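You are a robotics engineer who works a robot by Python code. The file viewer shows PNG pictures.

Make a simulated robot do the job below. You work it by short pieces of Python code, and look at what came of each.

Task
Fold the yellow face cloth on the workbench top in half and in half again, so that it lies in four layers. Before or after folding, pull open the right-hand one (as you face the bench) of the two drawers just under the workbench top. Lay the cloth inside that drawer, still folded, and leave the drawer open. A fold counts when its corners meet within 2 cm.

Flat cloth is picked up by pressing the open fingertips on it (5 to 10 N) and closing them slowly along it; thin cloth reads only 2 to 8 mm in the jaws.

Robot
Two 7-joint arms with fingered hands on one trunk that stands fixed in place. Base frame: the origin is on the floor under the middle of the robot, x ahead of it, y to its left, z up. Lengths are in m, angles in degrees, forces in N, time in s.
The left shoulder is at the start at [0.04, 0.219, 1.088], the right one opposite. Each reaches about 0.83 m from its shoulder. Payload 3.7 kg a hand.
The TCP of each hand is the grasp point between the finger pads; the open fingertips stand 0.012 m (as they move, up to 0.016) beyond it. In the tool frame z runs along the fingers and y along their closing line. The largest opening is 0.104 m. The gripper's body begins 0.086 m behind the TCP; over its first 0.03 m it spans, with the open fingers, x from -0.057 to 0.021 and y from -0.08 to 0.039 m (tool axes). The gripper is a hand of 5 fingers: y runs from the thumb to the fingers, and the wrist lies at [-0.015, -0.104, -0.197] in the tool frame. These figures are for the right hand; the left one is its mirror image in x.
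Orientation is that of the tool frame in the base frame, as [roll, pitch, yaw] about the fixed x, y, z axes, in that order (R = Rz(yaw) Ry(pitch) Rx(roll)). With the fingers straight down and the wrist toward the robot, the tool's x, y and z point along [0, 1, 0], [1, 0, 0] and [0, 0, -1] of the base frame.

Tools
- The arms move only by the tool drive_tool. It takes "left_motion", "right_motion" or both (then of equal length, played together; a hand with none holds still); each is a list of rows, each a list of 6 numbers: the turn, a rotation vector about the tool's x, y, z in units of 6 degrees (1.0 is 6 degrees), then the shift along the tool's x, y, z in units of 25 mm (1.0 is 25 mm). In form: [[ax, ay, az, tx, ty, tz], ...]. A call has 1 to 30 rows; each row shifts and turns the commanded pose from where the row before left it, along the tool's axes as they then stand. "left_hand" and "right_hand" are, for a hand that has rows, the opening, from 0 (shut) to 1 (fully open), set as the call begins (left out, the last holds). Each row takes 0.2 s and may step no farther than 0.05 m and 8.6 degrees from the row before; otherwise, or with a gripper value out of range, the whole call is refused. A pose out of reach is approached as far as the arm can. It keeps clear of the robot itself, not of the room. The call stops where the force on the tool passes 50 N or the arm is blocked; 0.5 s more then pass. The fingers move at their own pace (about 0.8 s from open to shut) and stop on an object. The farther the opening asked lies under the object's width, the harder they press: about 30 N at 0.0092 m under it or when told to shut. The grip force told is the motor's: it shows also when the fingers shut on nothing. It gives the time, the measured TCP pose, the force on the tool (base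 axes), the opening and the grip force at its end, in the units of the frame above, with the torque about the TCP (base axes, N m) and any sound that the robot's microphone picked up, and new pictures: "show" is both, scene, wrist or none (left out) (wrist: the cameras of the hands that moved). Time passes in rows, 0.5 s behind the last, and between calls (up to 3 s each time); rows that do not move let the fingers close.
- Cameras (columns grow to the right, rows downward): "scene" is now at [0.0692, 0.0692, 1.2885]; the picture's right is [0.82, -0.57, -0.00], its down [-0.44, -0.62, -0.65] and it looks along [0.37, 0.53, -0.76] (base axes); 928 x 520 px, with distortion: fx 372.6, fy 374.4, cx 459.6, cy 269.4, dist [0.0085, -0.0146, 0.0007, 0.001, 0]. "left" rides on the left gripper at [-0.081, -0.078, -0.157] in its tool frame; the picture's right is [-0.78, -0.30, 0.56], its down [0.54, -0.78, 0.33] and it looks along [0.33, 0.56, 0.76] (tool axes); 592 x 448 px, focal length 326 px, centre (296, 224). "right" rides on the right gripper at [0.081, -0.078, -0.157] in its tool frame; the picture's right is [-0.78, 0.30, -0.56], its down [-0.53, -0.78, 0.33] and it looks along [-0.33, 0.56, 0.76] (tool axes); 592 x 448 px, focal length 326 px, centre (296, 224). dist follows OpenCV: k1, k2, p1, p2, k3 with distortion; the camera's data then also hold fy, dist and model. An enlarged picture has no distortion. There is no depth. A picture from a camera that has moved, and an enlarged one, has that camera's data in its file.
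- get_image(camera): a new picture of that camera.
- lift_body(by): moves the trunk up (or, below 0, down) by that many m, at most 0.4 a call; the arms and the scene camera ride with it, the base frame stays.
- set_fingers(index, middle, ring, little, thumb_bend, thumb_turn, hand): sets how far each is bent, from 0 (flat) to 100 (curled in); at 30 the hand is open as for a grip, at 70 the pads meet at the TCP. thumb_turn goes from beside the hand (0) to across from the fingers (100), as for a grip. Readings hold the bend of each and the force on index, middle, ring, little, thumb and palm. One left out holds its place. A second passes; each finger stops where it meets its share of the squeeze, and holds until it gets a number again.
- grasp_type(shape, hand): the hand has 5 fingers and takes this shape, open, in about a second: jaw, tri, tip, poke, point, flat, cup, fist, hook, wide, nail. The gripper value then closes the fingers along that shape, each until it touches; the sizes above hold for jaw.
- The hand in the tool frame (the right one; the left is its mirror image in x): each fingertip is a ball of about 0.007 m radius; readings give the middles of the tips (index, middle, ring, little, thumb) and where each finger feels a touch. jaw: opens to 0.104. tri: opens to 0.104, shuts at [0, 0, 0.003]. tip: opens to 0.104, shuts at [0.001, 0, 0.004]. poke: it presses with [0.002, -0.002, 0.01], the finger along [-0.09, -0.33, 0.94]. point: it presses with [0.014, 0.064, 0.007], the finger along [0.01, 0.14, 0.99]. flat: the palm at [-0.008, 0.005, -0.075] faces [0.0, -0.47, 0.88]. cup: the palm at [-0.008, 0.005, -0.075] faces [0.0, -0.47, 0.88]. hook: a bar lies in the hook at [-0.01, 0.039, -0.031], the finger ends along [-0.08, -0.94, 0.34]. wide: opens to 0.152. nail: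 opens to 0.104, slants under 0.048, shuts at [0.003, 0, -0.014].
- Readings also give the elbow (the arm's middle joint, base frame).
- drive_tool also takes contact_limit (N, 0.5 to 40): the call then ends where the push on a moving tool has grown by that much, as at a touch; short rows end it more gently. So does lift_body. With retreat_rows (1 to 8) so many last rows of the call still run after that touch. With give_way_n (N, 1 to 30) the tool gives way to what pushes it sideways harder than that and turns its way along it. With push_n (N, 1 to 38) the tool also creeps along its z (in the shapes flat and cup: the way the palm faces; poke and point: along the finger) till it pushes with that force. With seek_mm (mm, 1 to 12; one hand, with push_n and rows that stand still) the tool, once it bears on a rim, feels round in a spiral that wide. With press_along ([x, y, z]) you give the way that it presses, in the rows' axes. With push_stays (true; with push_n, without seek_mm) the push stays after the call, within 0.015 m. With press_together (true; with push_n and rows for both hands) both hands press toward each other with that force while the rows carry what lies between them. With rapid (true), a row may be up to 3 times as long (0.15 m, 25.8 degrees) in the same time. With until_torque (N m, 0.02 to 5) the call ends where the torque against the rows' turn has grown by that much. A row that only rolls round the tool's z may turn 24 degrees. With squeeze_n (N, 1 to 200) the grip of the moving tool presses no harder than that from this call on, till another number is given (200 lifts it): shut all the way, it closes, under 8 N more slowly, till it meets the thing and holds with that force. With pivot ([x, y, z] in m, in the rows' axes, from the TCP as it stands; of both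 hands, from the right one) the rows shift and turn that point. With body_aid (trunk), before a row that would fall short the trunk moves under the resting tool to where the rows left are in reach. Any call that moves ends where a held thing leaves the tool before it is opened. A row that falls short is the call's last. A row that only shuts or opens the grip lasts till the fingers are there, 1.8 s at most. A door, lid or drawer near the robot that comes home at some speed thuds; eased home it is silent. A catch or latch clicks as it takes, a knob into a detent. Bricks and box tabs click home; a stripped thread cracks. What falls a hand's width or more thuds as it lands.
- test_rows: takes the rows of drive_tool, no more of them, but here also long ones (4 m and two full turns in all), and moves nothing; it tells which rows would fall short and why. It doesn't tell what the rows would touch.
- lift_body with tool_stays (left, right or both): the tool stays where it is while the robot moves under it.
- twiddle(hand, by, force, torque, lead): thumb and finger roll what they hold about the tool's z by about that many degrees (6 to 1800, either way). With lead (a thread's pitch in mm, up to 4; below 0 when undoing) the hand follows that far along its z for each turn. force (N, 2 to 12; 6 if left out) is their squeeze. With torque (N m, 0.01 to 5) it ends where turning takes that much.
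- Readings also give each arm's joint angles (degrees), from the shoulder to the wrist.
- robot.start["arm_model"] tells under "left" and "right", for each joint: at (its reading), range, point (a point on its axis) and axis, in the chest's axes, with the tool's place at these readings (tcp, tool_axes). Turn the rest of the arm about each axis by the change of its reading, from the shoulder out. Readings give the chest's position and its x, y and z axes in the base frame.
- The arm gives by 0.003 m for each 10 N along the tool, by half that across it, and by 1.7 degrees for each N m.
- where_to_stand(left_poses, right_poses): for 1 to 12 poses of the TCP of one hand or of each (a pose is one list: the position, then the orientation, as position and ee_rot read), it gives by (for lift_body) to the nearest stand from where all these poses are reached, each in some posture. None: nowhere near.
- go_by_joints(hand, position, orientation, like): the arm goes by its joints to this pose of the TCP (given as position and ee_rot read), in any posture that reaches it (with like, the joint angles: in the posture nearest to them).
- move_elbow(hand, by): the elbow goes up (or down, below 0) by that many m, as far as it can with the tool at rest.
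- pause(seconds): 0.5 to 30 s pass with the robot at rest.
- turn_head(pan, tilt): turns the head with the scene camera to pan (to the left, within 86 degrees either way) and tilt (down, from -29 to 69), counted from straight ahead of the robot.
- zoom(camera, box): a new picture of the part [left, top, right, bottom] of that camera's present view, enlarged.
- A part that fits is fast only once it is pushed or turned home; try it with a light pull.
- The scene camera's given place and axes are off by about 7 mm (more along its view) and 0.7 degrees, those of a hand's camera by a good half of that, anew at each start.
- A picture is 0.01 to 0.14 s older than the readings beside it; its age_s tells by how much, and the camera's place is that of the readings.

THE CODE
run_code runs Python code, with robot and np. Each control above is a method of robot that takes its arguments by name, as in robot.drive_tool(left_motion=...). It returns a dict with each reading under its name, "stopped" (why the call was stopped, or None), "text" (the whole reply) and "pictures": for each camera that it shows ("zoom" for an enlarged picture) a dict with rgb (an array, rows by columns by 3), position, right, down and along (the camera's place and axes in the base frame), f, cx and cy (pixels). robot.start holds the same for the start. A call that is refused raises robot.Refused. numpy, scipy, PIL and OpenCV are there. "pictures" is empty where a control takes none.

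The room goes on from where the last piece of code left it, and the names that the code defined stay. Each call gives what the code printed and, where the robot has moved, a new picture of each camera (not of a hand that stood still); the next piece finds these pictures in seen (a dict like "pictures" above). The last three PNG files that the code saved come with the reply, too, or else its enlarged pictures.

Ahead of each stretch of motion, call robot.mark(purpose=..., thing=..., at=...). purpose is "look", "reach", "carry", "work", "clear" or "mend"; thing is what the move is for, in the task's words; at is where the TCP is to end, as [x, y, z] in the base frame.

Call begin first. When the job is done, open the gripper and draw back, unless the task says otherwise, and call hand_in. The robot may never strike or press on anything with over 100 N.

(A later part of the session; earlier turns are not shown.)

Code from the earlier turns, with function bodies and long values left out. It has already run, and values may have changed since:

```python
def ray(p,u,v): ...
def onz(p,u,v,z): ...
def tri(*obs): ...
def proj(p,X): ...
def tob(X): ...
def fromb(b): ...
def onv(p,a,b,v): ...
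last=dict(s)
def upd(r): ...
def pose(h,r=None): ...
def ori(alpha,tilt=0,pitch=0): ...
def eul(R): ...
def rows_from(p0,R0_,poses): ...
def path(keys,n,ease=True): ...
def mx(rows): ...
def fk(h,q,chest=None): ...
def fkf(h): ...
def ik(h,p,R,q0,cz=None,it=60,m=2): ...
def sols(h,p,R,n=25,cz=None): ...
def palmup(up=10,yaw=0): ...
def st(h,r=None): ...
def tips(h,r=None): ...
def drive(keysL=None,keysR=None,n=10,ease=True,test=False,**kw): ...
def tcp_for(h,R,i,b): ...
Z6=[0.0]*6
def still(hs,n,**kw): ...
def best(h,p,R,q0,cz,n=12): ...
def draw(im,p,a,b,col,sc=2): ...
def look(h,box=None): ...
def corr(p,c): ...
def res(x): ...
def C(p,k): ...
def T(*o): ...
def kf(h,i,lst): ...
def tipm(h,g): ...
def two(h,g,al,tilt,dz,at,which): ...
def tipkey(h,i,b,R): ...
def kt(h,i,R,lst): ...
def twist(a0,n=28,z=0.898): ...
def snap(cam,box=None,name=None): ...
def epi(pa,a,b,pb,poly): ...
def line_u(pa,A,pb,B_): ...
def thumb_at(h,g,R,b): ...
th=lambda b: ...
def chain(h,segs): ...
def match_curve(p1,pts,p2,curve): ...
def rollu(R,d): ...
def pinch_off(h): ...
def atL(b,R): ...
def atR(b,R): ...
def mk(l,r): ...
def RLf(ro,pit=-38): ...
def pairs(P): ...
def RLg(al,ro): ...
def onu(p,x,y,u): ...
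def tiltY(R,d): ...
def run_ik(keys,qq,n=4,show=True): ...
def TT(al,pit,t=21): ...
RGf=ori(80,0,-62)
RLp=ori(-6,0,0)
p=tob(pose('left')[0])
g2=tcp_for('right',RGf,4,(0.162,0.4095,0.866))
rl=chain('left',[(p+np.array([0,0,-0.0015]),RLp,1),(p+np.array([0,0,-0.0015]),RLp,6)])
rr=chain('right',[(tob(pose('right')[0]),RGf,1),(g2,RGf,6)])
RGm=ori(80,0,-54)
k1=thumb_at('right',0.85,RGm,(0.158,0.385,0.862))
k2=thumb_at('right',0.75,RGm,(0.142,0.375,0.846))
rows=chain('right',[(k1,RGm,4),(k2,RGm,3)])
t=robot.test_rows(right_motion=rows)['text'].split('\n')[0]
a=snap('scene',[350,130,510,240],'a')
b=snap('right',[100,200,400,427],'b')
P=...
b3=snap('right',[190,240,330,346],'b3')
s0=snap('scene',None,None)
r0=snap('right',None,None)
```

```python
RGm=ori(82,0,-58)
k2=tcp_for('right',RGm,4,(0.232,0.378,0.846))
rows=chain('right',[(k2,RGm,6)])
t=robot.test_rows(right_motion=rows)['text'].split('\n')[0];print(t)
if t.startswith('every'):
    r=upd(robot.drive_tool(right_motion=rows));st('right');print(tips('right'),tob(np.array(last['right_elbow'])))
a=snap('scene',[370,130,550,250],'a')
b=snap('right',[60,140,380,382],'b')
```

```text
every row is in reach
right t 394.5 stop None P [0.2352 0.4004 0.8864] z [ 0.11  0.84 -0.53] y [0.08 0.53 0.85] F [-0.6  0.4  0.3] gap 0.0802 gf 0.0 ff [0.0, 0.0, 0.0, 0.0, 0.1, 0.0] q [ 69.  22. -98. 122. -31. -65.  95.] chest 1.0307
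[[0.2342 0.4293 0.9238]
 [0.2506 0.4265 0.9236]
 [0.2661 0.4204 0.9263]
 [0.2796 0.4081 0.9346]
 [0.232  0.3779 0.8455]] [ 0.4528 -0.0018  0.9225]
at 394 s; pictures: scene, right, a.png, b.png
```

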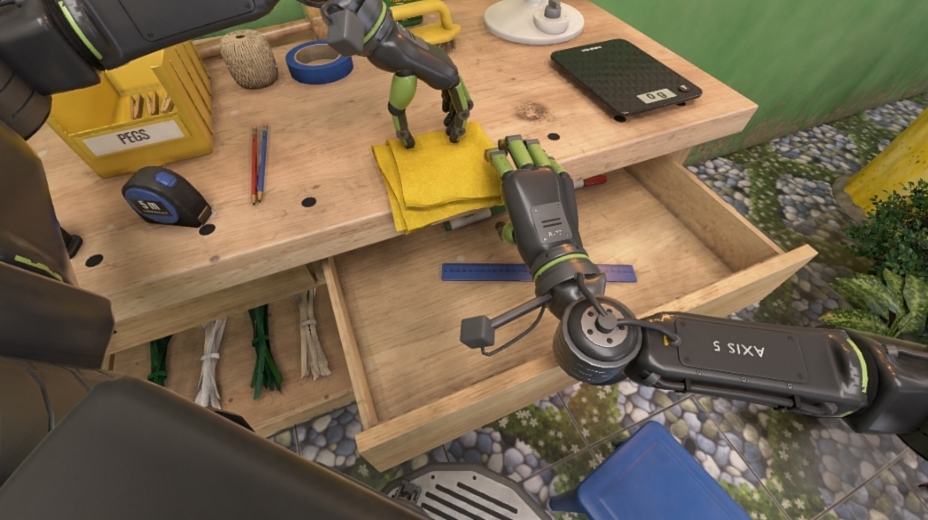

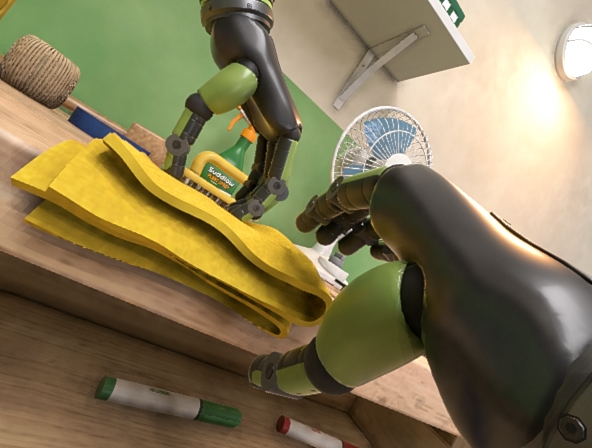

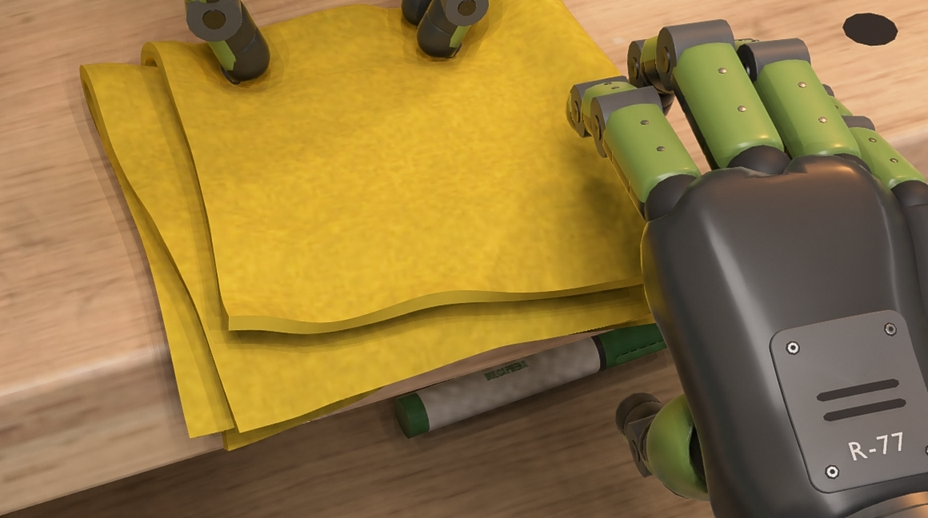

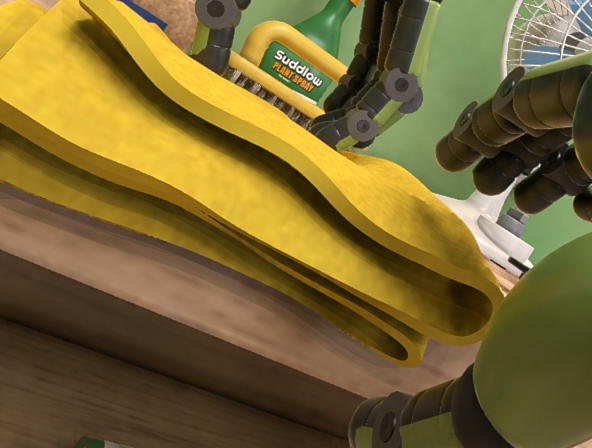

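```python
print('lower tube end',T((s0,505.6,203.9),(b,412,362)))
r1=snap('right',None,None)
print('corner Ba',T((r0,209,303),(r1,25,219)),'Ta',T((r0,208,278),(r1,11,182)))
match_curve(b3,[(200,305),(300,340),(420,375),(520,410)],r1,[(25,220),(60,238),(100,256),(150,274),(200,293),(240,314),(280,337)])
print('Tb');match_curve(a,[(300,412),(400,380),(500,348),(600,326)],b,[(0,110),(80,158),(150,178),(220,213),(300,260),(380,305),(450,338)])
print('Bb');match_curve(a,[(232,322),(320,327),(440,298),(540,294),(630,280)],b,[(85,0),(120,40),(160,88),(220,120),(290,158),(345,208),(400,243),(470,275)])
```

```text
lower tube end (array([0.2502, 0.4062, 0.8554]), [0.002, 0.002])
corner Ba (array([0.1098, 0.4071, 0.8534]), [0.0011, 0.0011]) Ta (array([0.1   , 0.4038, 0.8657]), [0.0004, 0.0004])
(200, 305) [0.1291 0.4101 0.8526] 0.0
(300, 340) [0.1495 0.4157 0.8517] 0.0
(420, 375) [0.1771 0.4227 0.8519] 0.0
(520, 410) [0.209  0.4336 0.8497] 0.0
Tb
(300, 412) [0.132  0.4005 0.8681] 0.0001
(400, 380) [0.1619 0.3978 0.8719] 0.0001
(500, 348) [0.1947 0.4002 0.87  ] 0.0
(600, 326) [0.226  0.3975 0.8697] 0.0001
Bb
(232, 322) [0.1189 0.4125 0.8979] 0.0
(320, 327) [0.1427 0.4088 0.8903] 0.0001
(440, 298) [0.1776 0.405  0.892 ] 0.0
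(540, 294) [0.2062 0.3992 0.8882] 0.0001
(630, 280) [0.2318 0.3925 0.8902] 0.0001
at 394 s; pictures: none, as the robot has not moved
```

```python
p=tob(pose('left')[0])
k2=tcp_for('right',RGm,4,(0.170,0.384,0.846))
rl=chain('left',[(p+np.array([0,0.0115,0]),RLp,6)])
rr=chain('right',[(k2,RGm,6)])
t=robot.test_rows(left_motion=rl,right_motion=rr)['text'].split('\n')[0];print(t)
if t.startswith('every'):
    r=upd(robot.drive_tool(left_motion=rl,right_motion=rr));st('left');st('right');print(tips('right')[4],tob(np.array(last['right_elbow'])))
a=snap('scene',[350,130,510,240],'a')
b=snap('right',[130,190,350,356],'b')
```

```text
every row is in reach
left t 396.1 stop None P [0.1907 0.5294 0.9047] z [ 0.  0. -1.] y [ 0.99 -0.11 -0.  ] F [-1.1 -1.1  3.4] gap 0.0465 gf 0.0 ff [0.0, 0.1, 0.0, 0.0, 0.0, 0.1] q [105.  61. -98.  98. 108. -59. -17.] chest 1.0309
right t 396.1 stop None P [0.1728 0.4073 0.885 ] z [ 0.12  0.84 -0.53] y [0.08 0.52 0.85] F [-0.6  0.6 -0.4] gap 0.0802 gf 0.0 ff [0.0, 0.1, 0.0, 0.1, 0.0, 0.1] q [ 67.  11. -99. 121. -31. -75.  91.] chest 1.0309
[0.1695 0.385  0.844 ] [0.4162 0.0496 0.9087]
at 396 s; pictures: scene, right, left, a.png, b.png
```

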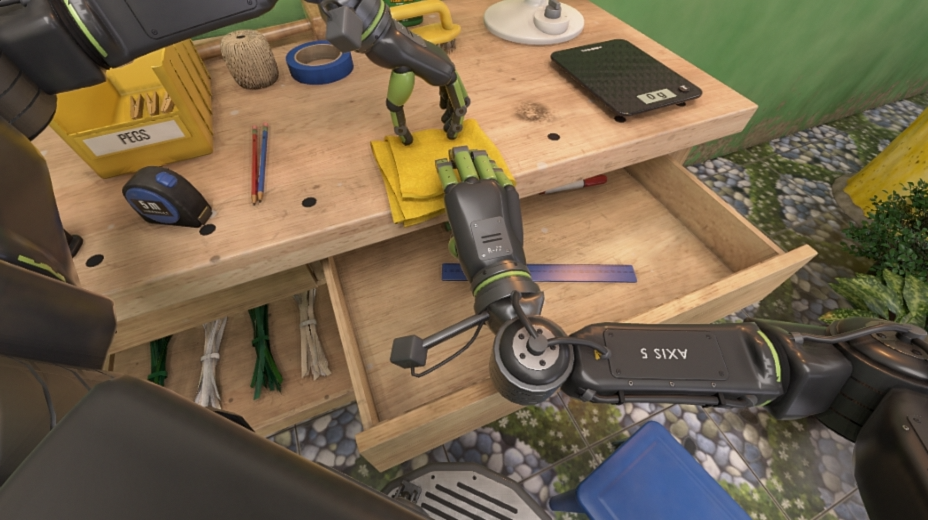

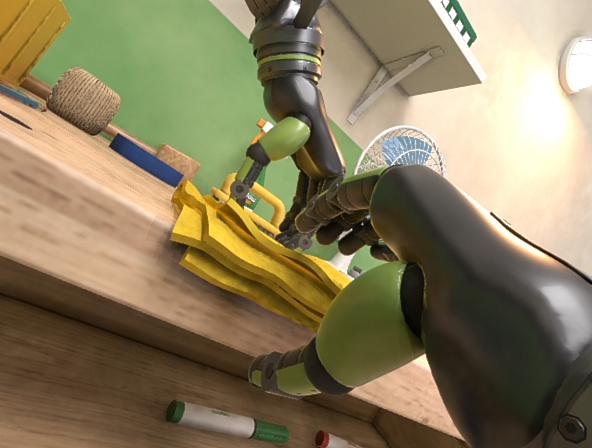

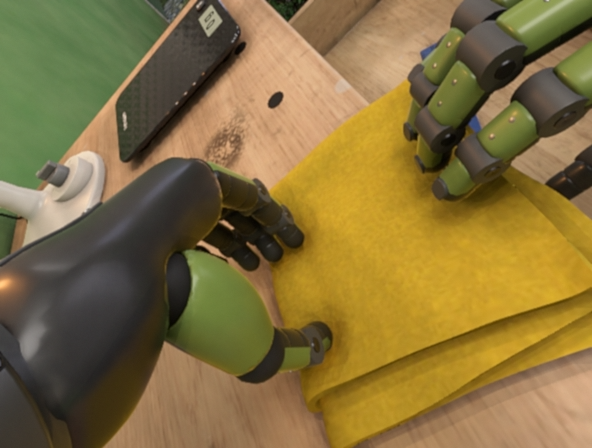

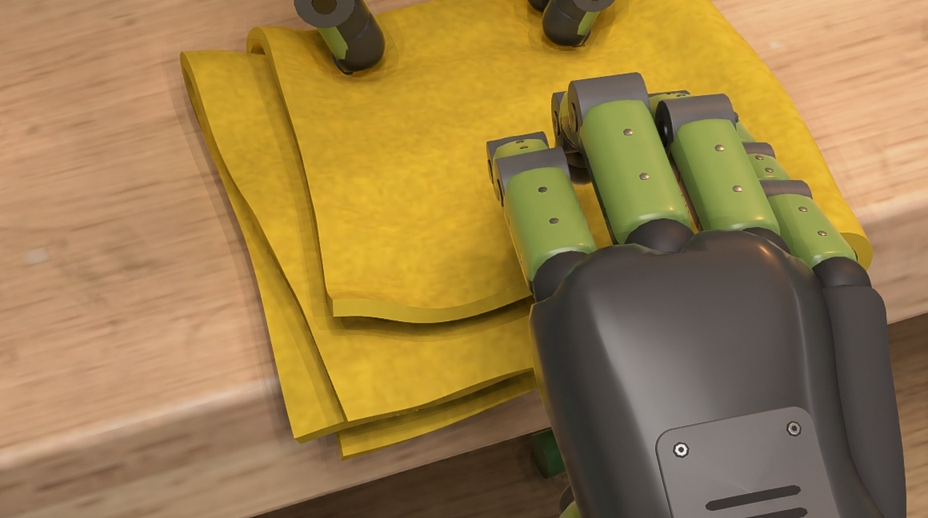

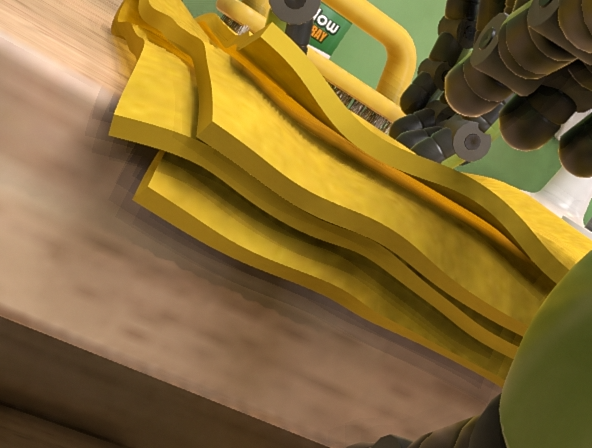

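```python
P=dict(Bb=T((a,334,307),(b,252,40))[0],Tb=T((a,347,421),(b,204,131))[0],Ta=T((a,296,440),(b,112,125))[0],Ba=T((a,343,457),(b,139,194))[0]);pairs(P)
match_curve(a,[(400,441),(450,423),(490,409),(530,394)],b,[(135,200),(200,242),(260,270),(330,290),(400,330),(500,385)])
print('Bb');match_curve(a,[(400,314),(450,314),(525,292)],b,[(252,40),(300,85),(340,125),(390,158),(450,178),(490,195)])
```

```text
Bb [0.1178 0.4258 0.9019]
Tb [0.1127 0.4034 0.884 ]
Ta [0.1    0.4094 0.8763]
Ba [0.1104 0.4066 0.8683]
Bb-Tb 2.3/2.9, Bb-Ta 2.4/3.5, Bb-Ba 2.1/3.9, Tb-Ta 1.4/1.6, Tb-Ba 0.4/1.6, Ta-Ba 1.1/1.3
(400, 441) [0.127  0.4094 0.8648] 0.0
(450, 423) [0.1414 0.4101 0.8653] 0.0
(490, 409) [0.1525 0.4087 0.8676] 0.0001
(530, 394) [0.1646 0.41   0.8672] 0.0
Bb
(400, 314) [0.1339 0.4202 0.8985] 0.0
(450, 314) [0.1462 0.417  0.8969] 0.0
(525, 292) [0.166  0.4143 0.8997] 0.0
at 396 s; pictures: none, as the robot has not moved
```

```python
g0=tcp_for('right',RGm,4,(0.165,0.406,0.849))
g1=tcp_for('right',RGm,4,(0.165,0.421,0.849))
r=upd(robot.drive_tool(right_motion=chain('right',[(g0,RGm,3),(g1,RGm,8)]),contact_limit=2));st('right');print(tips('right')[4],last['right_finger forces'],last.get('right_touch'))
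b=snap('right',[130,220,350,386],'b')
```

```text
right t 399.1 stop None P [0.1688 0.4426 0.8918] z [ 0.11  0.84 -0.53] y [0.07 0.53 0.85] F [ 1.1 -1.1 -0.5] gap 0.0804 gf 0.1 ff [0.0, 0.1, 0.0, 0.1, 0.8, 0.0] q [ 69.   7. -97. 114. -28. -71.  92.] chest 1.032
[0.1659 0.4194 0.8505] [0.0, 0.1, 0.0, 0.1, 0.8, 0.0] [None, None, None, None, [0.0013, -0.0431, 0.0096]]
at 399 s; pictures: scene, right, b.png
```

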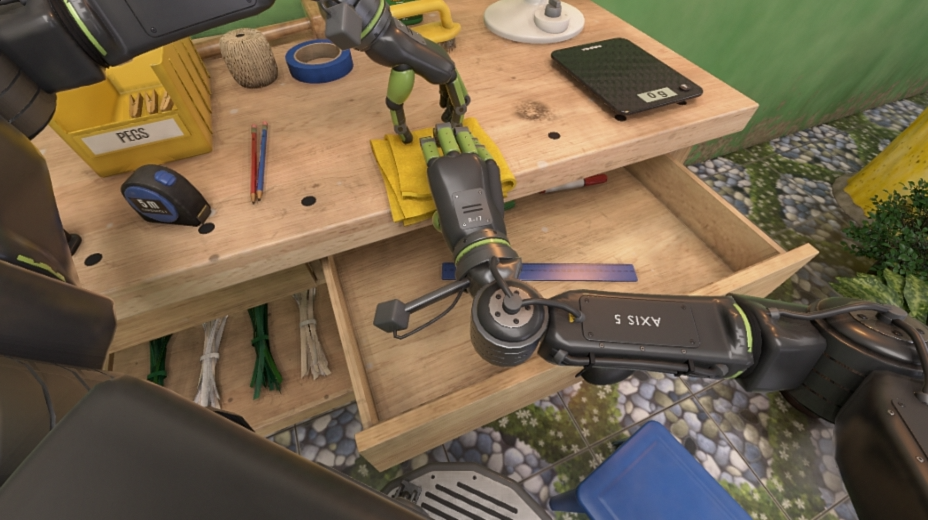

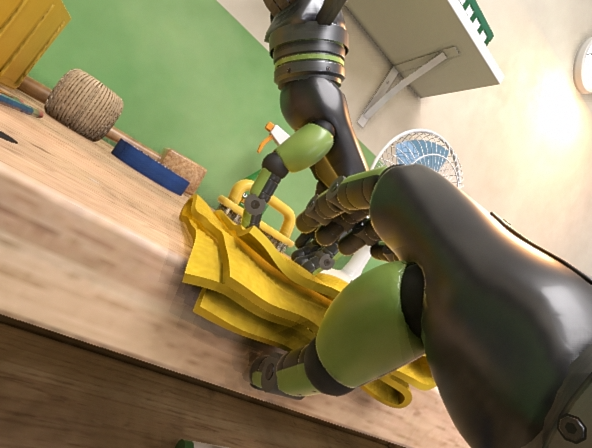

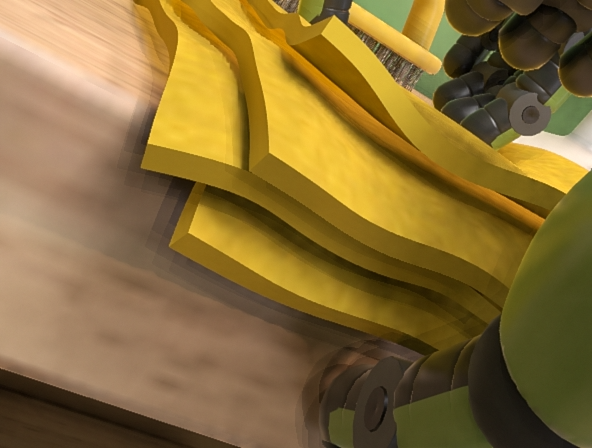

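```python
g1=tcp_for('right',RGm,4,(0.165,0.4175,0.853))
g2=tcp_for('right',RGm,4,(0.163,0.4175,0.872))
robot.mark(purpose='reach',thing='yellow face cloth',at=list(fromb((0.142,0.42,0.90))))
r=upd(robot.drive_tool(right_motion=chain('right',[(g1,RGm,1),(g2,RGm,4)]),contact_limit=4));st('right');print(tips('right')[4])
b=snap('right',[130,240,380,429],'b')
a=snap('scene',[350,130,510,240],'a')
```

```text
right t 400.8 stop None P [0.165  0.4419 0.9123] z [ 0.12  0.84 -0.53] y [0.07 0.52 0.85] F [ 1.3 -0.7  0.1] gap 0.0805 gf 0.0 ff [0.0, 0.0, 0.0, 0.1, 0.0, 0.0] q [ 70.   6. -95. 115. -26. -72.  90.] chest 1.0349
[0.1621 0.4189 0.8709]
at 401 s; pictures: scene, right, b.png, a.png
```

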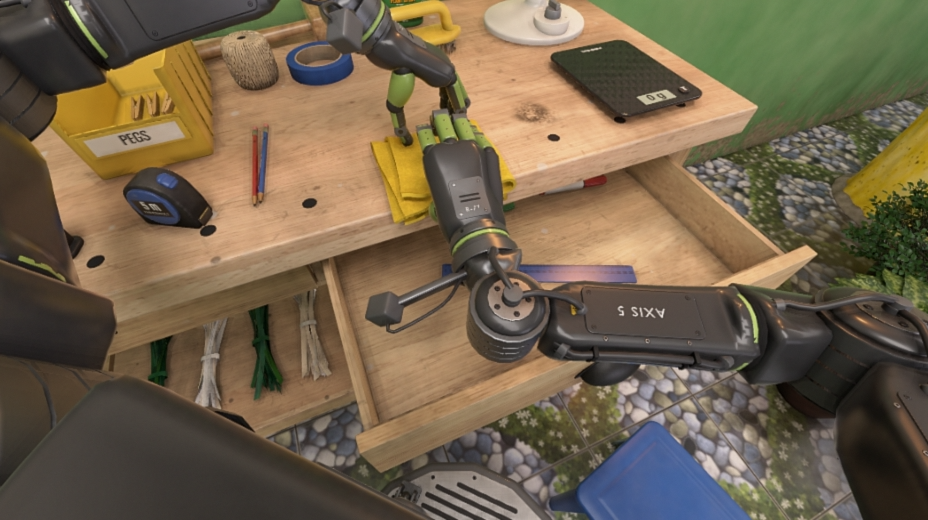

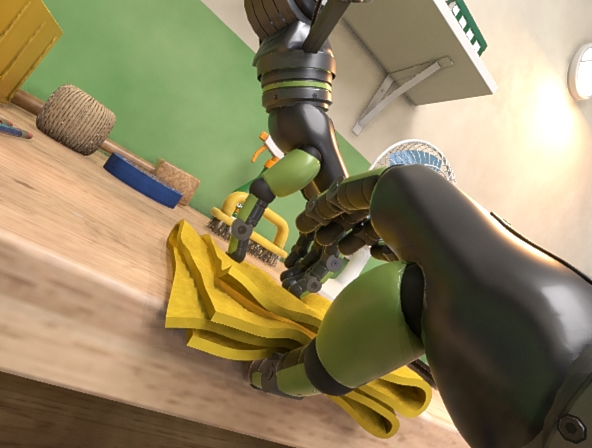

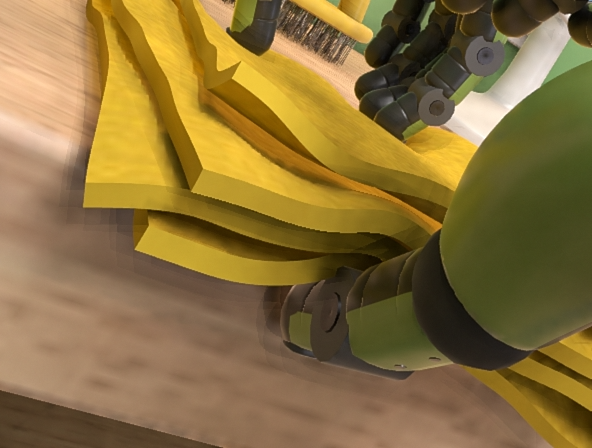

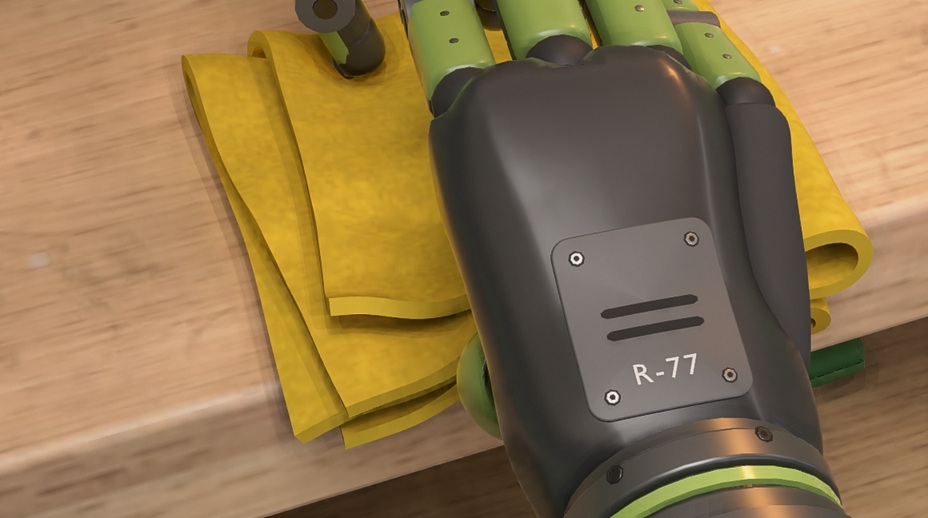

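```python
p=tob(pose('left')[0])
k2=tcp_for('right',RGm,4,(0.140,0.4175,0.874))
rl=chain('left',[(p+np.array([0,-0.0125,0]),RLp,6)])
rr=chain('right',[(k2,RGm,6)])
t=robot.test_rows(left_motion=rl,right_motion=rr)['text'].split('\n')[0];print(t)
if t.startswith('every'):
    r=upd(robot.drive_tool(left_motion=rl,right_motion=rr));st('left');st('right');print(tips('right')[4],tob(np.array(last['right_elbow'])))
b=snap('right',[130,240,380,429],'b')
a=snap('scene',[350,130,510,240],'a')
```

```text
every row is in reach
left t 402.2 stop None P [0.1908 0.5166 0.9045] z [ 0. -0. -1.] y [ 0.99 -0.11  0.  ] F [-0.4  0.7  3.8] gap 0.0466 gf 0.0 ff [0.1, 0.0, 0.0, 0.1, 0.1, 0.0] q [105.  61. -98. 100. 107. -58. -15.] chest 1.0348
right t 402.2 stop None P [0.1424 0.4393 0.915 ] z [ 0.12  0.84 -0.53] y [0.07 0.52 0.85] F [ 0.2 -0.6  0. ] gap 0.0805 gf 0.0 ff [0.0, 0.1, 0.0, 0.1, 0.1, 0.0] q [ 70.   3. -95. 115. -26. -76.  88.] chest 1.0348
[0.1396 0.4163 0.8736] [0.388  0.0859 0.9247]
at 402 s; pictures: scene, right, left, b.png, a.png
```

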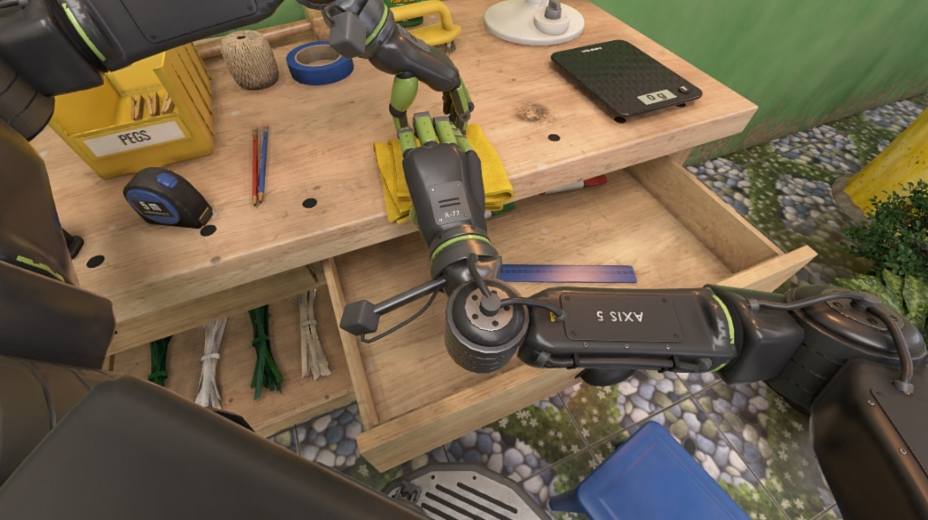

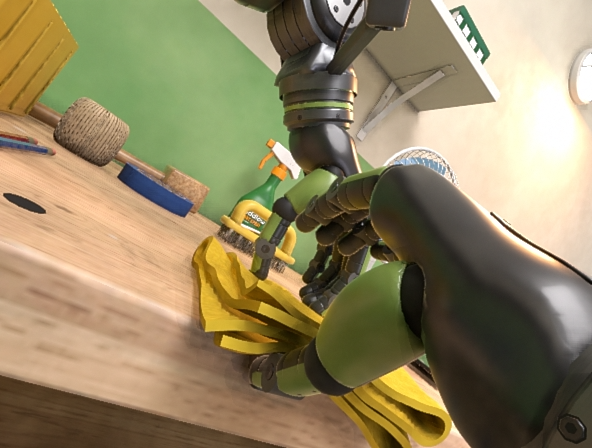

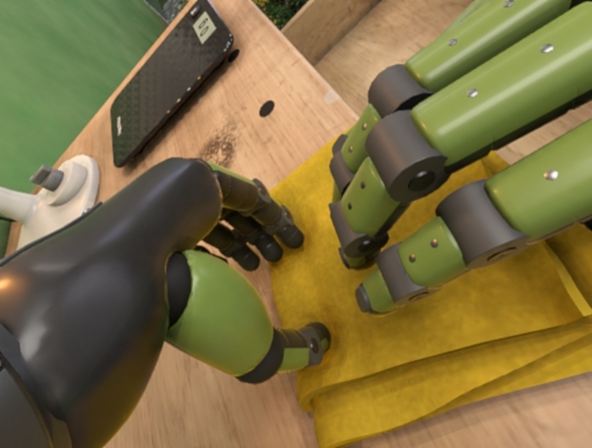

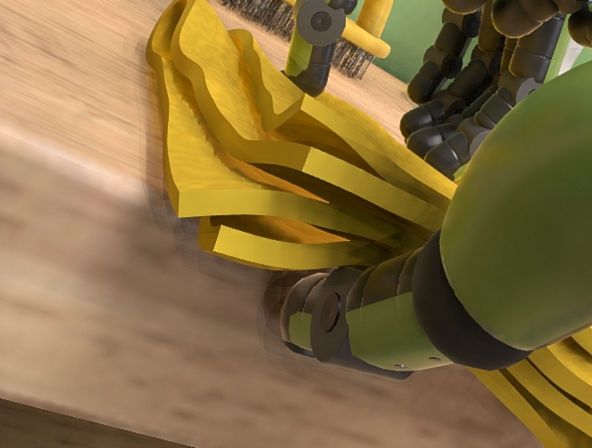

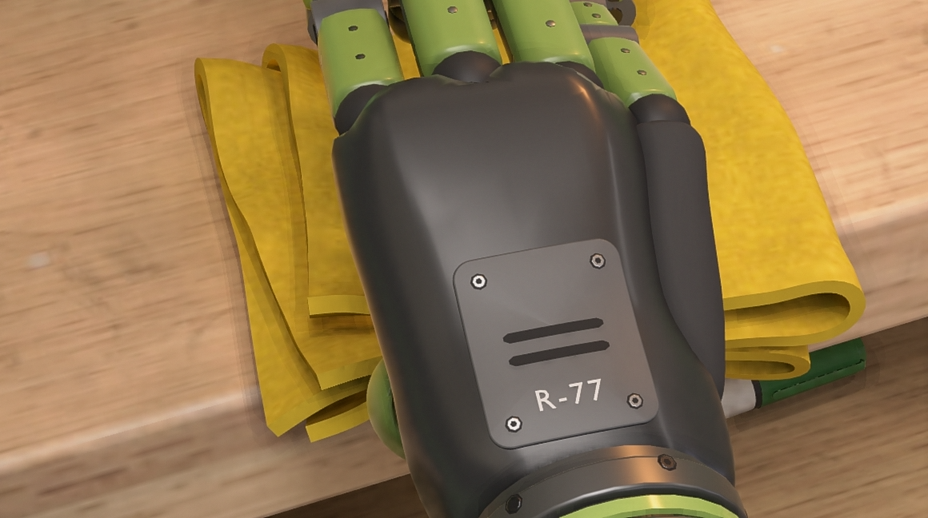

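```python
P=dict(Bb=T((a,309,305),(b,303,102))[0],Tb=T((a,320,380),(b,306,158))[0],Ta=T((a,277,428),(b,180,205))[0],Ba=T((a,309,434),(b,216,238))[0]);pairs(P)
print(tips('right'))
print('tubes',[tob(onz(a,860,302,z)).round(3) for z in (0.89,0.90)],[tob(onz(a,808,360,z)).round(3) for z in (0.86,0.87)])
```

```text
Bb [0.1105 0.423  0.9095]
Tb [0.106  0.4018 0.9047]
Ta [0.0941 0.4084 0.8863]
Ba [0.1013 0.4046 0.885 ]
Bb-Tb 2.2/2.2, Bb-Ta 2.2/3.2, Bb-Ba 2.1/3.2, Tb-Ta 1.4/2.3, Tb-Ba 0.5/2.0, Ta-Ba 0.8/0.8
[[0.1414 0.468  0.9525]
 [0.1578 0.4651 0.9524]
 [0.1733 0.4589 0.9552]
 [0.1866 0.4464 0.9635]
 [0.1396 0.4163 0.8736]]
tubes [array([0.251, 0.388, 0.89 ]), array([0.244, 0.379, 0.9  ])] [array([0.244, 0.401, 0.86 ]), array([0.239, 0.392, 0.87 ])]
at 402 s; pictures: none, as the robot has not moved
```

```python
p=tob(pose('left')[0])
k2=tcp_for('right',RGm,4,(0.129,0.4175,0.875))
rl=chain('left',[(p+np.array([0,0.006,0]),RLp,4)])
rr=chain('right',[(k2,RGm,4)])
r=upd(robot.drive_tool(left_motion=rl,right_motion=rr));st('left');st('right');print(tips('right')[4])
p=tob(pose('left')[0])
park=(0.0,0.585,1.06);RP=ori(-25,0,-8)
robot.mark(purpose='clear',thing='yellow face cloth',at=list(fromb(park)))
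rows=chain('left',[(p+np.array([0,0.001,0.012]),RLp,1),(p+np.array([-0.002,0.012,0.04]),RLp,1),((0.14,0.575,1.01),ori(-14,0,-3),3),(park,RP,4)])
t=robot.test_rows(left_motion=rows)['text'].split('\n')[0];print(t)
if t.startswith('every'):
    r=upd(robot.drive_tool(left_motion=rows,left_hand=0.48));st('left');print(tob(np.array(last['left_elbow'])))
b=snap('right',[130,240,380,429],'b')
a=snap('scene',[350,130,510,240],'a')
```

```text
left t 403.7 stop None P [0.1897 0.5211 0.9043] z [-0.01  0.   -1.  ] y [ 0.99 -0.1  -0.01] F [ 0.1 -0.4  1.9] gap 0.0467 gf 0.1 ff [0.0, 0.0, 0.0, 0.0, 0.0, 0.1] q [105.  61. -98.  99. 107. -59. -15.] chest 1.0348
right t 403.7 stop None P [0.1316 0.4406 0.9166] z [ 0.11  0.84 -0.54] y [0.07 0.53 0.84] F [-0.5 -0.4  0.5] gap 0.0805 gf 0.0 ff [0.0, 0.1, 0.0, 0.0, 0.0, 0.0] q [ 69.   1. -94. 115. -24. -76.  87.] chest 1.0348
[0.1289 0.4171 0.8755]
every row is in reach
left t 405.9 stop None P [-0.0013  0.5858  1.0587] z [ 0.13 -0.06 -0.99] y [ 0.9  -0.41  0.14] F [-0.4  0.3 -0.1] gap 0.0496 gf 0.1 ff [0.0, 0.0, 0.1, 0.0, 0.0, 0.0] q [ 116.   74.  -83.   74.  130. -100.  -53.] chest 1.0328
[-0.2699  0.4622  1.0831]
at 406 s; pictures: scene, right, left, b.png, a.png
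```

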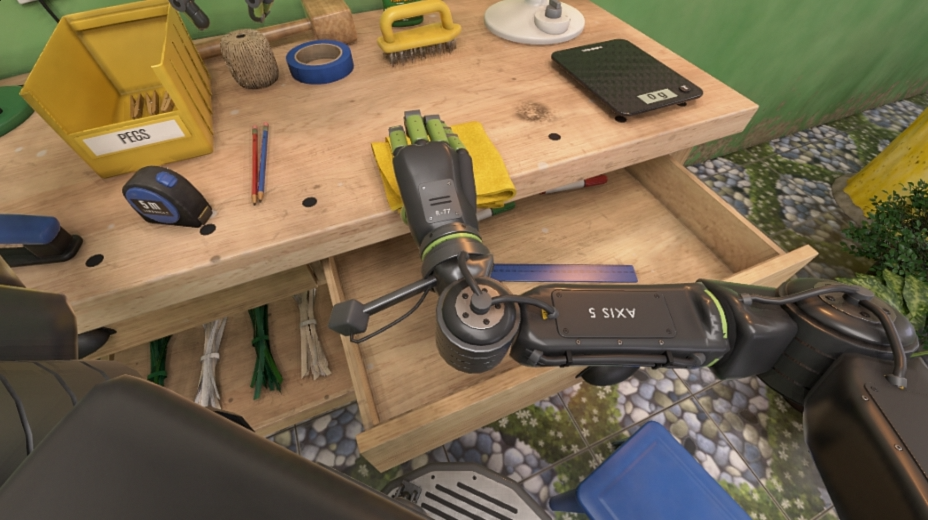

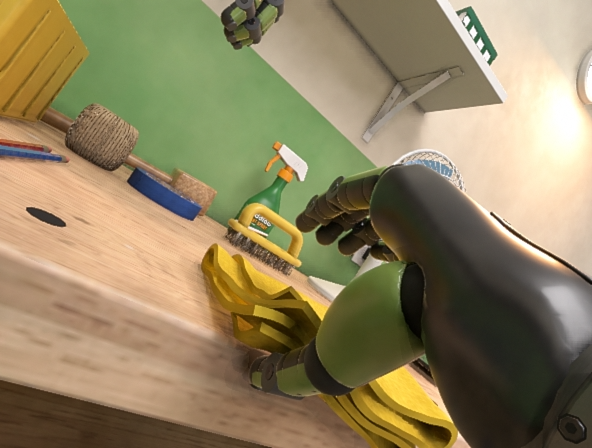

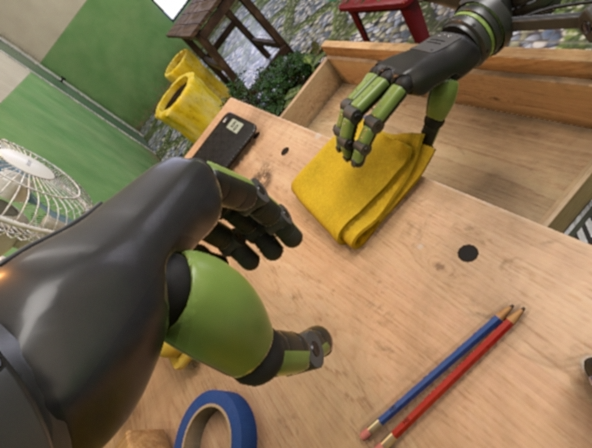

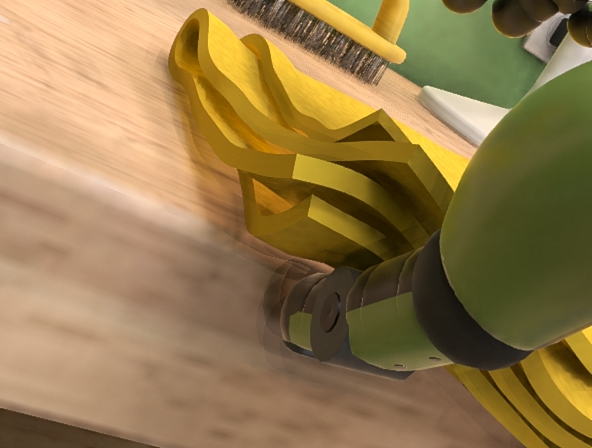

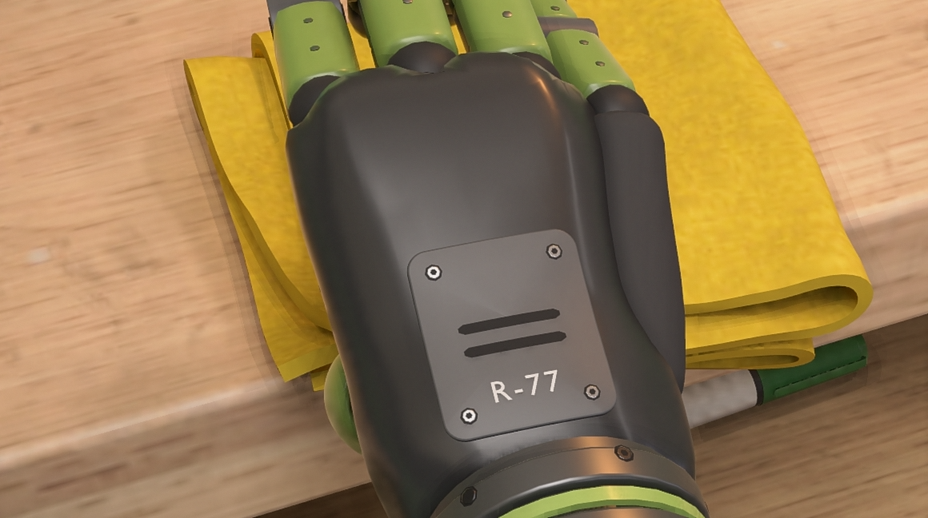

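```python
print(st('right'))
print(tips('right'))
```

```text
right t 405.9 stop None P [0.1315 0.4407 0.9165] z [ 0.11  0.84 -0.54] y [0.07 0.53 0.84] F [ 0.6  0.6 -0.1] gap 0.0805 gf 0.1 ff [0.1, 0.0, 0.0, 0.0, 0.0, 0.0] q [ 70.   1. -95. 115. -24. -76.  88.] chest 1.0328
None
[[0.1303 0.4699 0.9536]
 [0.1467 0.4672 0.9535]
 [0.1623 0.4612 0.9563]
 [0.1758 0.4491 0.9647]
 [0.1288 0.4171 0.8754]]
at 406 s; pictures: none, as the robot has not moved
```

```python
pr=snap('right',None,'r0')
ps=snap('scene',None,'s0')
pl=snap('left',None,'l0')
print(proj(ps,fromb((0.13,0.417,0.885))), proj(pr,fromb((0.13,0.417,0.885))), proj(pl,fromb((0.13,0.417,0.885))))
```

```text
[415.9434 207.4256] [281.9119 356.0354] [411.8745 158.7326]
at 406 s; pictures: r0.png, s0.png, l0.png
```

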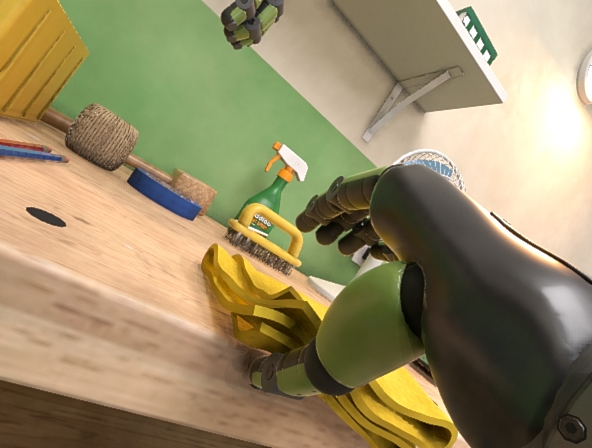

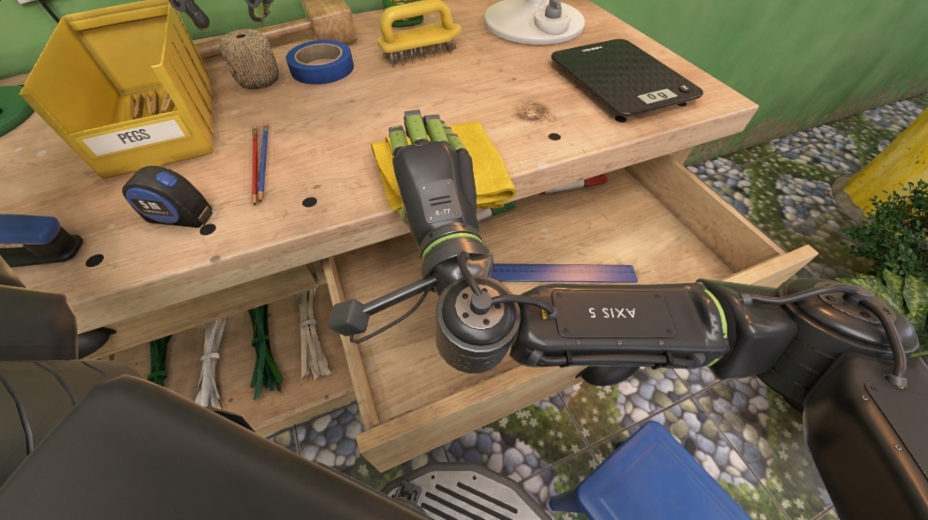

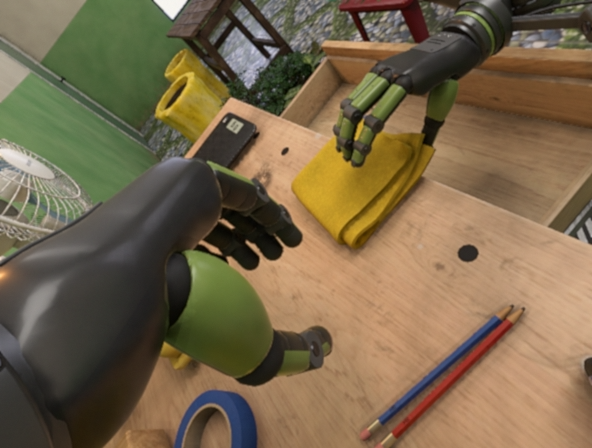

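```python
zl=snap('left',[370,100,470,190],'l1')
zr=snap('right',[190,230,390,410],'r1')
for g in (0,0.1,0.35,0.5,0.75): print(g,tipm('right',g))
```

```text
0 (array([0.006, 0.007, 0.004]), array([ 0.   , -0.008,  0.003]))
0.1 (array([0.0059, 0.0121, 0.0039]), array([ 0.    , -0.0131,  0.003 ]))
0.35 (array([0.0056, 0.025 , 0.0038]), array([ 0.    , -0.026 ,  0.0028]))
0.5 (array([0.0056, 0.0327, 0.0036]), array([ 0.    , -0.0336,  0.0026]))
0.75 (array([0.0058, 0.0453, 0.0033]), array([ 0.    , -0.0462,  0.0022]))
at 406 s; pictures: l1.png, r1.png
```

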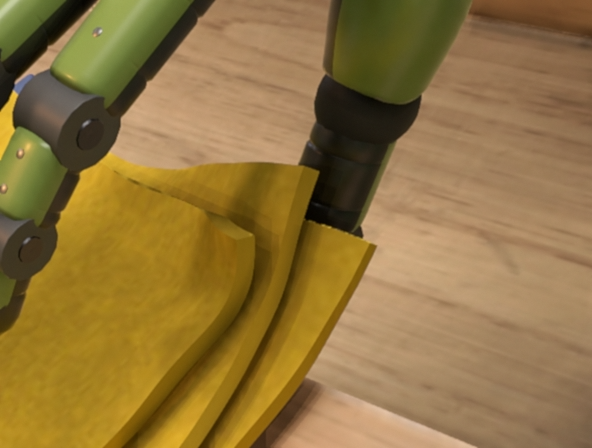

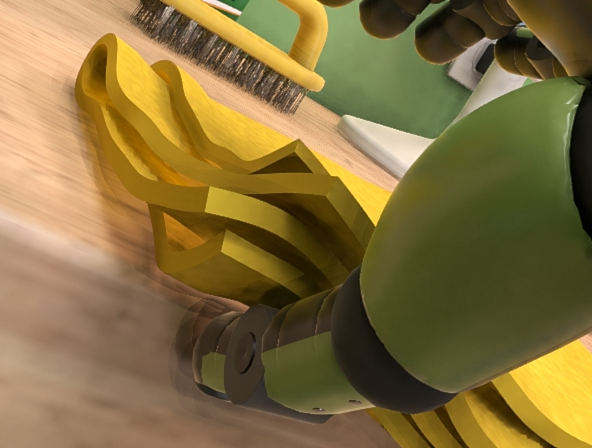

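```python
for k,a,b in (('Bb',(252,236),(300,140)),('Tb',(318,171),(335,178)),('Ta',(375,244),(210,188))):
    print(k,T((zl,*a),(zr,*b)))
print(tob(zr['position']) if isinstance(zr,dict) else type(zr))
for vv in (0.40,0.405,0.41): print(tob(onv(zr,225,230,vv)) if False else onv(zr,225,230,vv))
```

```text
Bb (array([0.1145, 0.4192, 0.917 ]), [0.0004, 0.0004])
Tb (array([0.1118, 0.3997, 0.9167]), [0.0, 0.0])
Ta (array([0.0962, 0.4059, 0.9044]), [0.0004, 0.0004])
[0.0287 0.2853 0.9343]
[0.0991 0.4    0.9006]
[0.1022 0.405  0.8991]
[0.1053 0.41   0.8977]
at 406 s; pictures: none, as the robot has not moved
```

```python
R1=ori(80,0,-33)
Rm=ori(81,0,-46)
k=[(0.5,thumb_at('right',0.75,Rm,(0.1285,0.4175,0.8825)),Rm),(1,thumb_at('right',0.75,R1,(0.128,0.4185,0.889)),R1)]
print(k[0][1],k[1][1])
drive(keysR=k,n=8,test=True)
q=np.array(last['right_joint angles'],float)
run_ik([(tob(pose('right')[0]),pose('right')[1])]+[(b,R) for t,b,R in k],q)
```

```text
[0.1333 0.4477 0.9173] [0.1345 0.4555 0.916 ]
every row is in reach
right fingertips at the last pose, as now bent (base frame): [[0.448, 0.254, 0.939], [0.458, 0.241, 0.939], [0.466, 0.226, 0.943], [0.469, 0.21, 0.955], [0.387, 0.205, 0.889]]
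   [0.133 0.448 0.917] 0.0 [ 74.  -1. -89. 113.  -6. -78.  81.] elb [0.38 0.11 0.95] wr [0.11 0.23 0.98]
   [0.135 0.456 0.916] 0.0 [ 78.  -4. -83. 108.  14. -80.  74.] elb [0.37 0.12 0.97] wr [0.12 0.26 1.02]
at 406 s; pictures: scene
```

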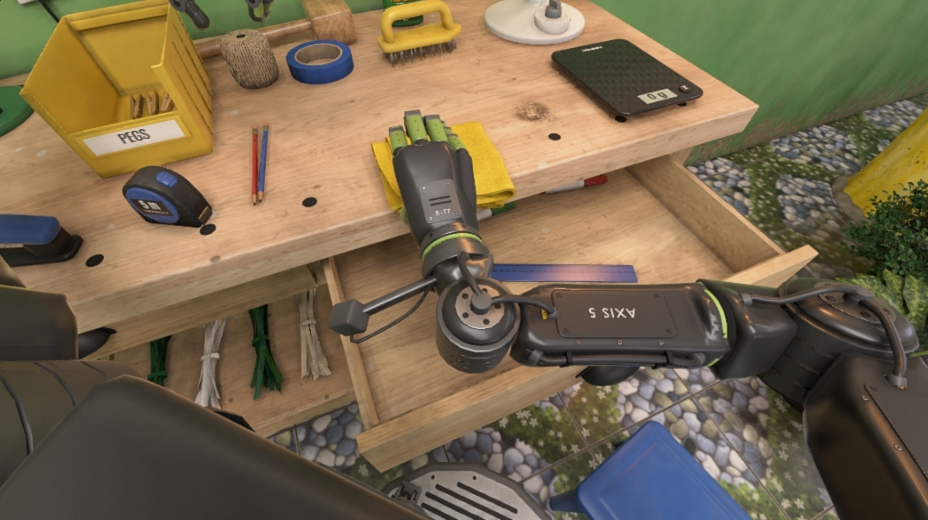

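```python
robot.mark(purpose='reach',thing='yellow face cloth (four free corners)',at=list(fromb(k[1][1])))
drive(keysR=k,n=8)
print(tips('right'))
zl=snap('left',[360,95,470,195],'l1')
zr=snap('right',[190,230,390,410],'r1')
```

```text
right t 408.1 stop None P [0.1348 0.4565 0.9166] z [ 0.09  0.54 -0.84] y [0.15 0.82 0.55] F [ 0.4 -0.2 -0.3] gap 0.0805 gf 0.0 ff [0.0, 0.0, 0.0, 0.0, 0.0, 0.0] q [ 82.  -4. -86. 108.  16. -80.  79.] chest 1.0326
["right joints allow a turn about the tool's z of: [60.0, -60.0]"]
[[0.1373 0.4982 0.9387]
 [0.1536 0.4947 0.9387]
 [0.1691 0.4895 0.9428]
 [0.1829 0.481  0.9546]
 [0.1282 0.4186 0.8888]]
at 408 s; pictures: scene, right, l1.png, r1.png
```

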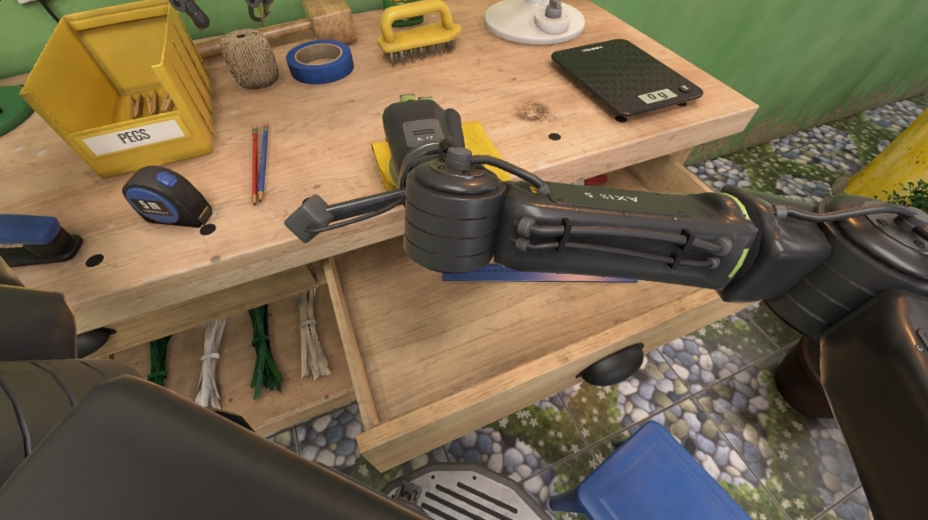

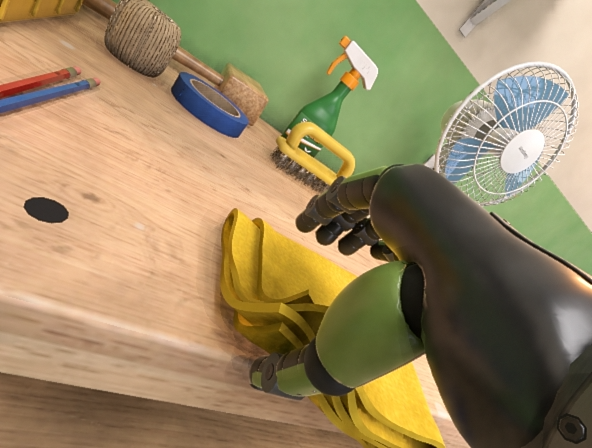

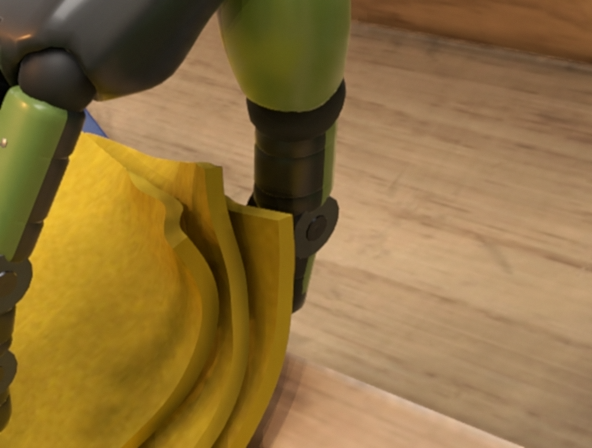

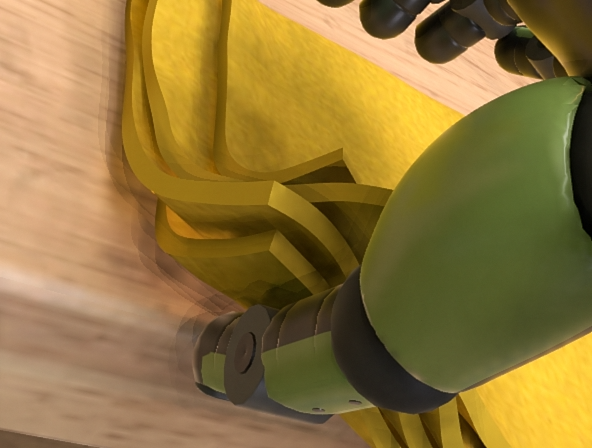

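```python
for k_,a,b in (('Bb',(180,205),(342,152)),('Tb',(216,168),(398,192)),('Ta',(288,215),(275,185))):
    print(k_,T((zl,*a),(zr,*b)))
for vv in (0.405,0.41,0.415): print(onv(zr,275,234,vv))
def tool(h,b):
    p,R=pose(h);return R.T@(fromb(b)-p)
print(tool('right',T((zl,180,205),(zr,342,152))[0]),tool('right',T((zl,288,215),(zr,275,185))[0]),tool('right',T((zl,216,168),(zr,398,192))[0]))
print(last['right_fingertips'])
```

```text
Bb (array([0.122 , 0.4293, 0.9373]), [0.0043, 0.0043])
Tb (array([0.1232, 0.4169, 0.9401]), [0.0001, 0.0001])
Ta (array([0.1039, 0.4183, 0.9307]), [0.0004, 0.0004])
[0.0992 0.405  0.9326]
[0.1037 0.41   0.9281]
[0.1082 0.415  0.9236]
[ 0.0079 -0.013  -0.0332] [ 0.0237 -0.0284 -0.0353] [ 0.0045 -0.0215 -0.0421]
[[0.005, 0.0468, 0.0043], [-0.0116, 0.0464, 0.0039], [-0.0278, 0.0467, -0.0009], [-0.0428, 0.0482, -0.0141], [-0.0004, -0.0474, 0.0022]]
at 408 s; pictures: none, as the robot has not moved
```

```python
b=np.array((0.128,0.419,0.893))-tob(R1@np.array([0,-0.015,0.003]))
print(b)
robot.mark(purpose='reach',thing='yellow face cloth (four free corners)',at=list(fromb(b)))
rows=chain('right',[(b,R1,8)])+[Z6]*2
r=upd(robot.drive_tool(right_motion=rows,right_hand=0,squeeze_n=7.5)); st('right')
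print(tips('right'))
zl=snap('left',[360,95,470,195],'l1')
zr=snap('right',[200,170,420,370],'r1')
```

```text
[0.1299 0.4298 0.9037]
right t 410.7 stop None P [0.1319 0.429  0.9048] z [ 0.1   0.54 -0.84] y [0.15 0.82 0.55] F [ 0.4  0.1 -0.4] gap 0.0129 gf 0.1 ff [0.0, 0.0, 0.1, 0.0, 0.0, 0.0] q [ 81.  -2. -88. 114.  13. -84.  81.] chest 1.0328
[[0.1278 0.4412 0.9061]
 [0.1454 0.4384 0.9084]
 [0.161  0.4345 0.912 ]
 [0.1751 0.4251 0.9209]
 [0.1298 0.4149 0.8904]]
at 412 s; pictures: scene, right, l1.png, r1.png
```

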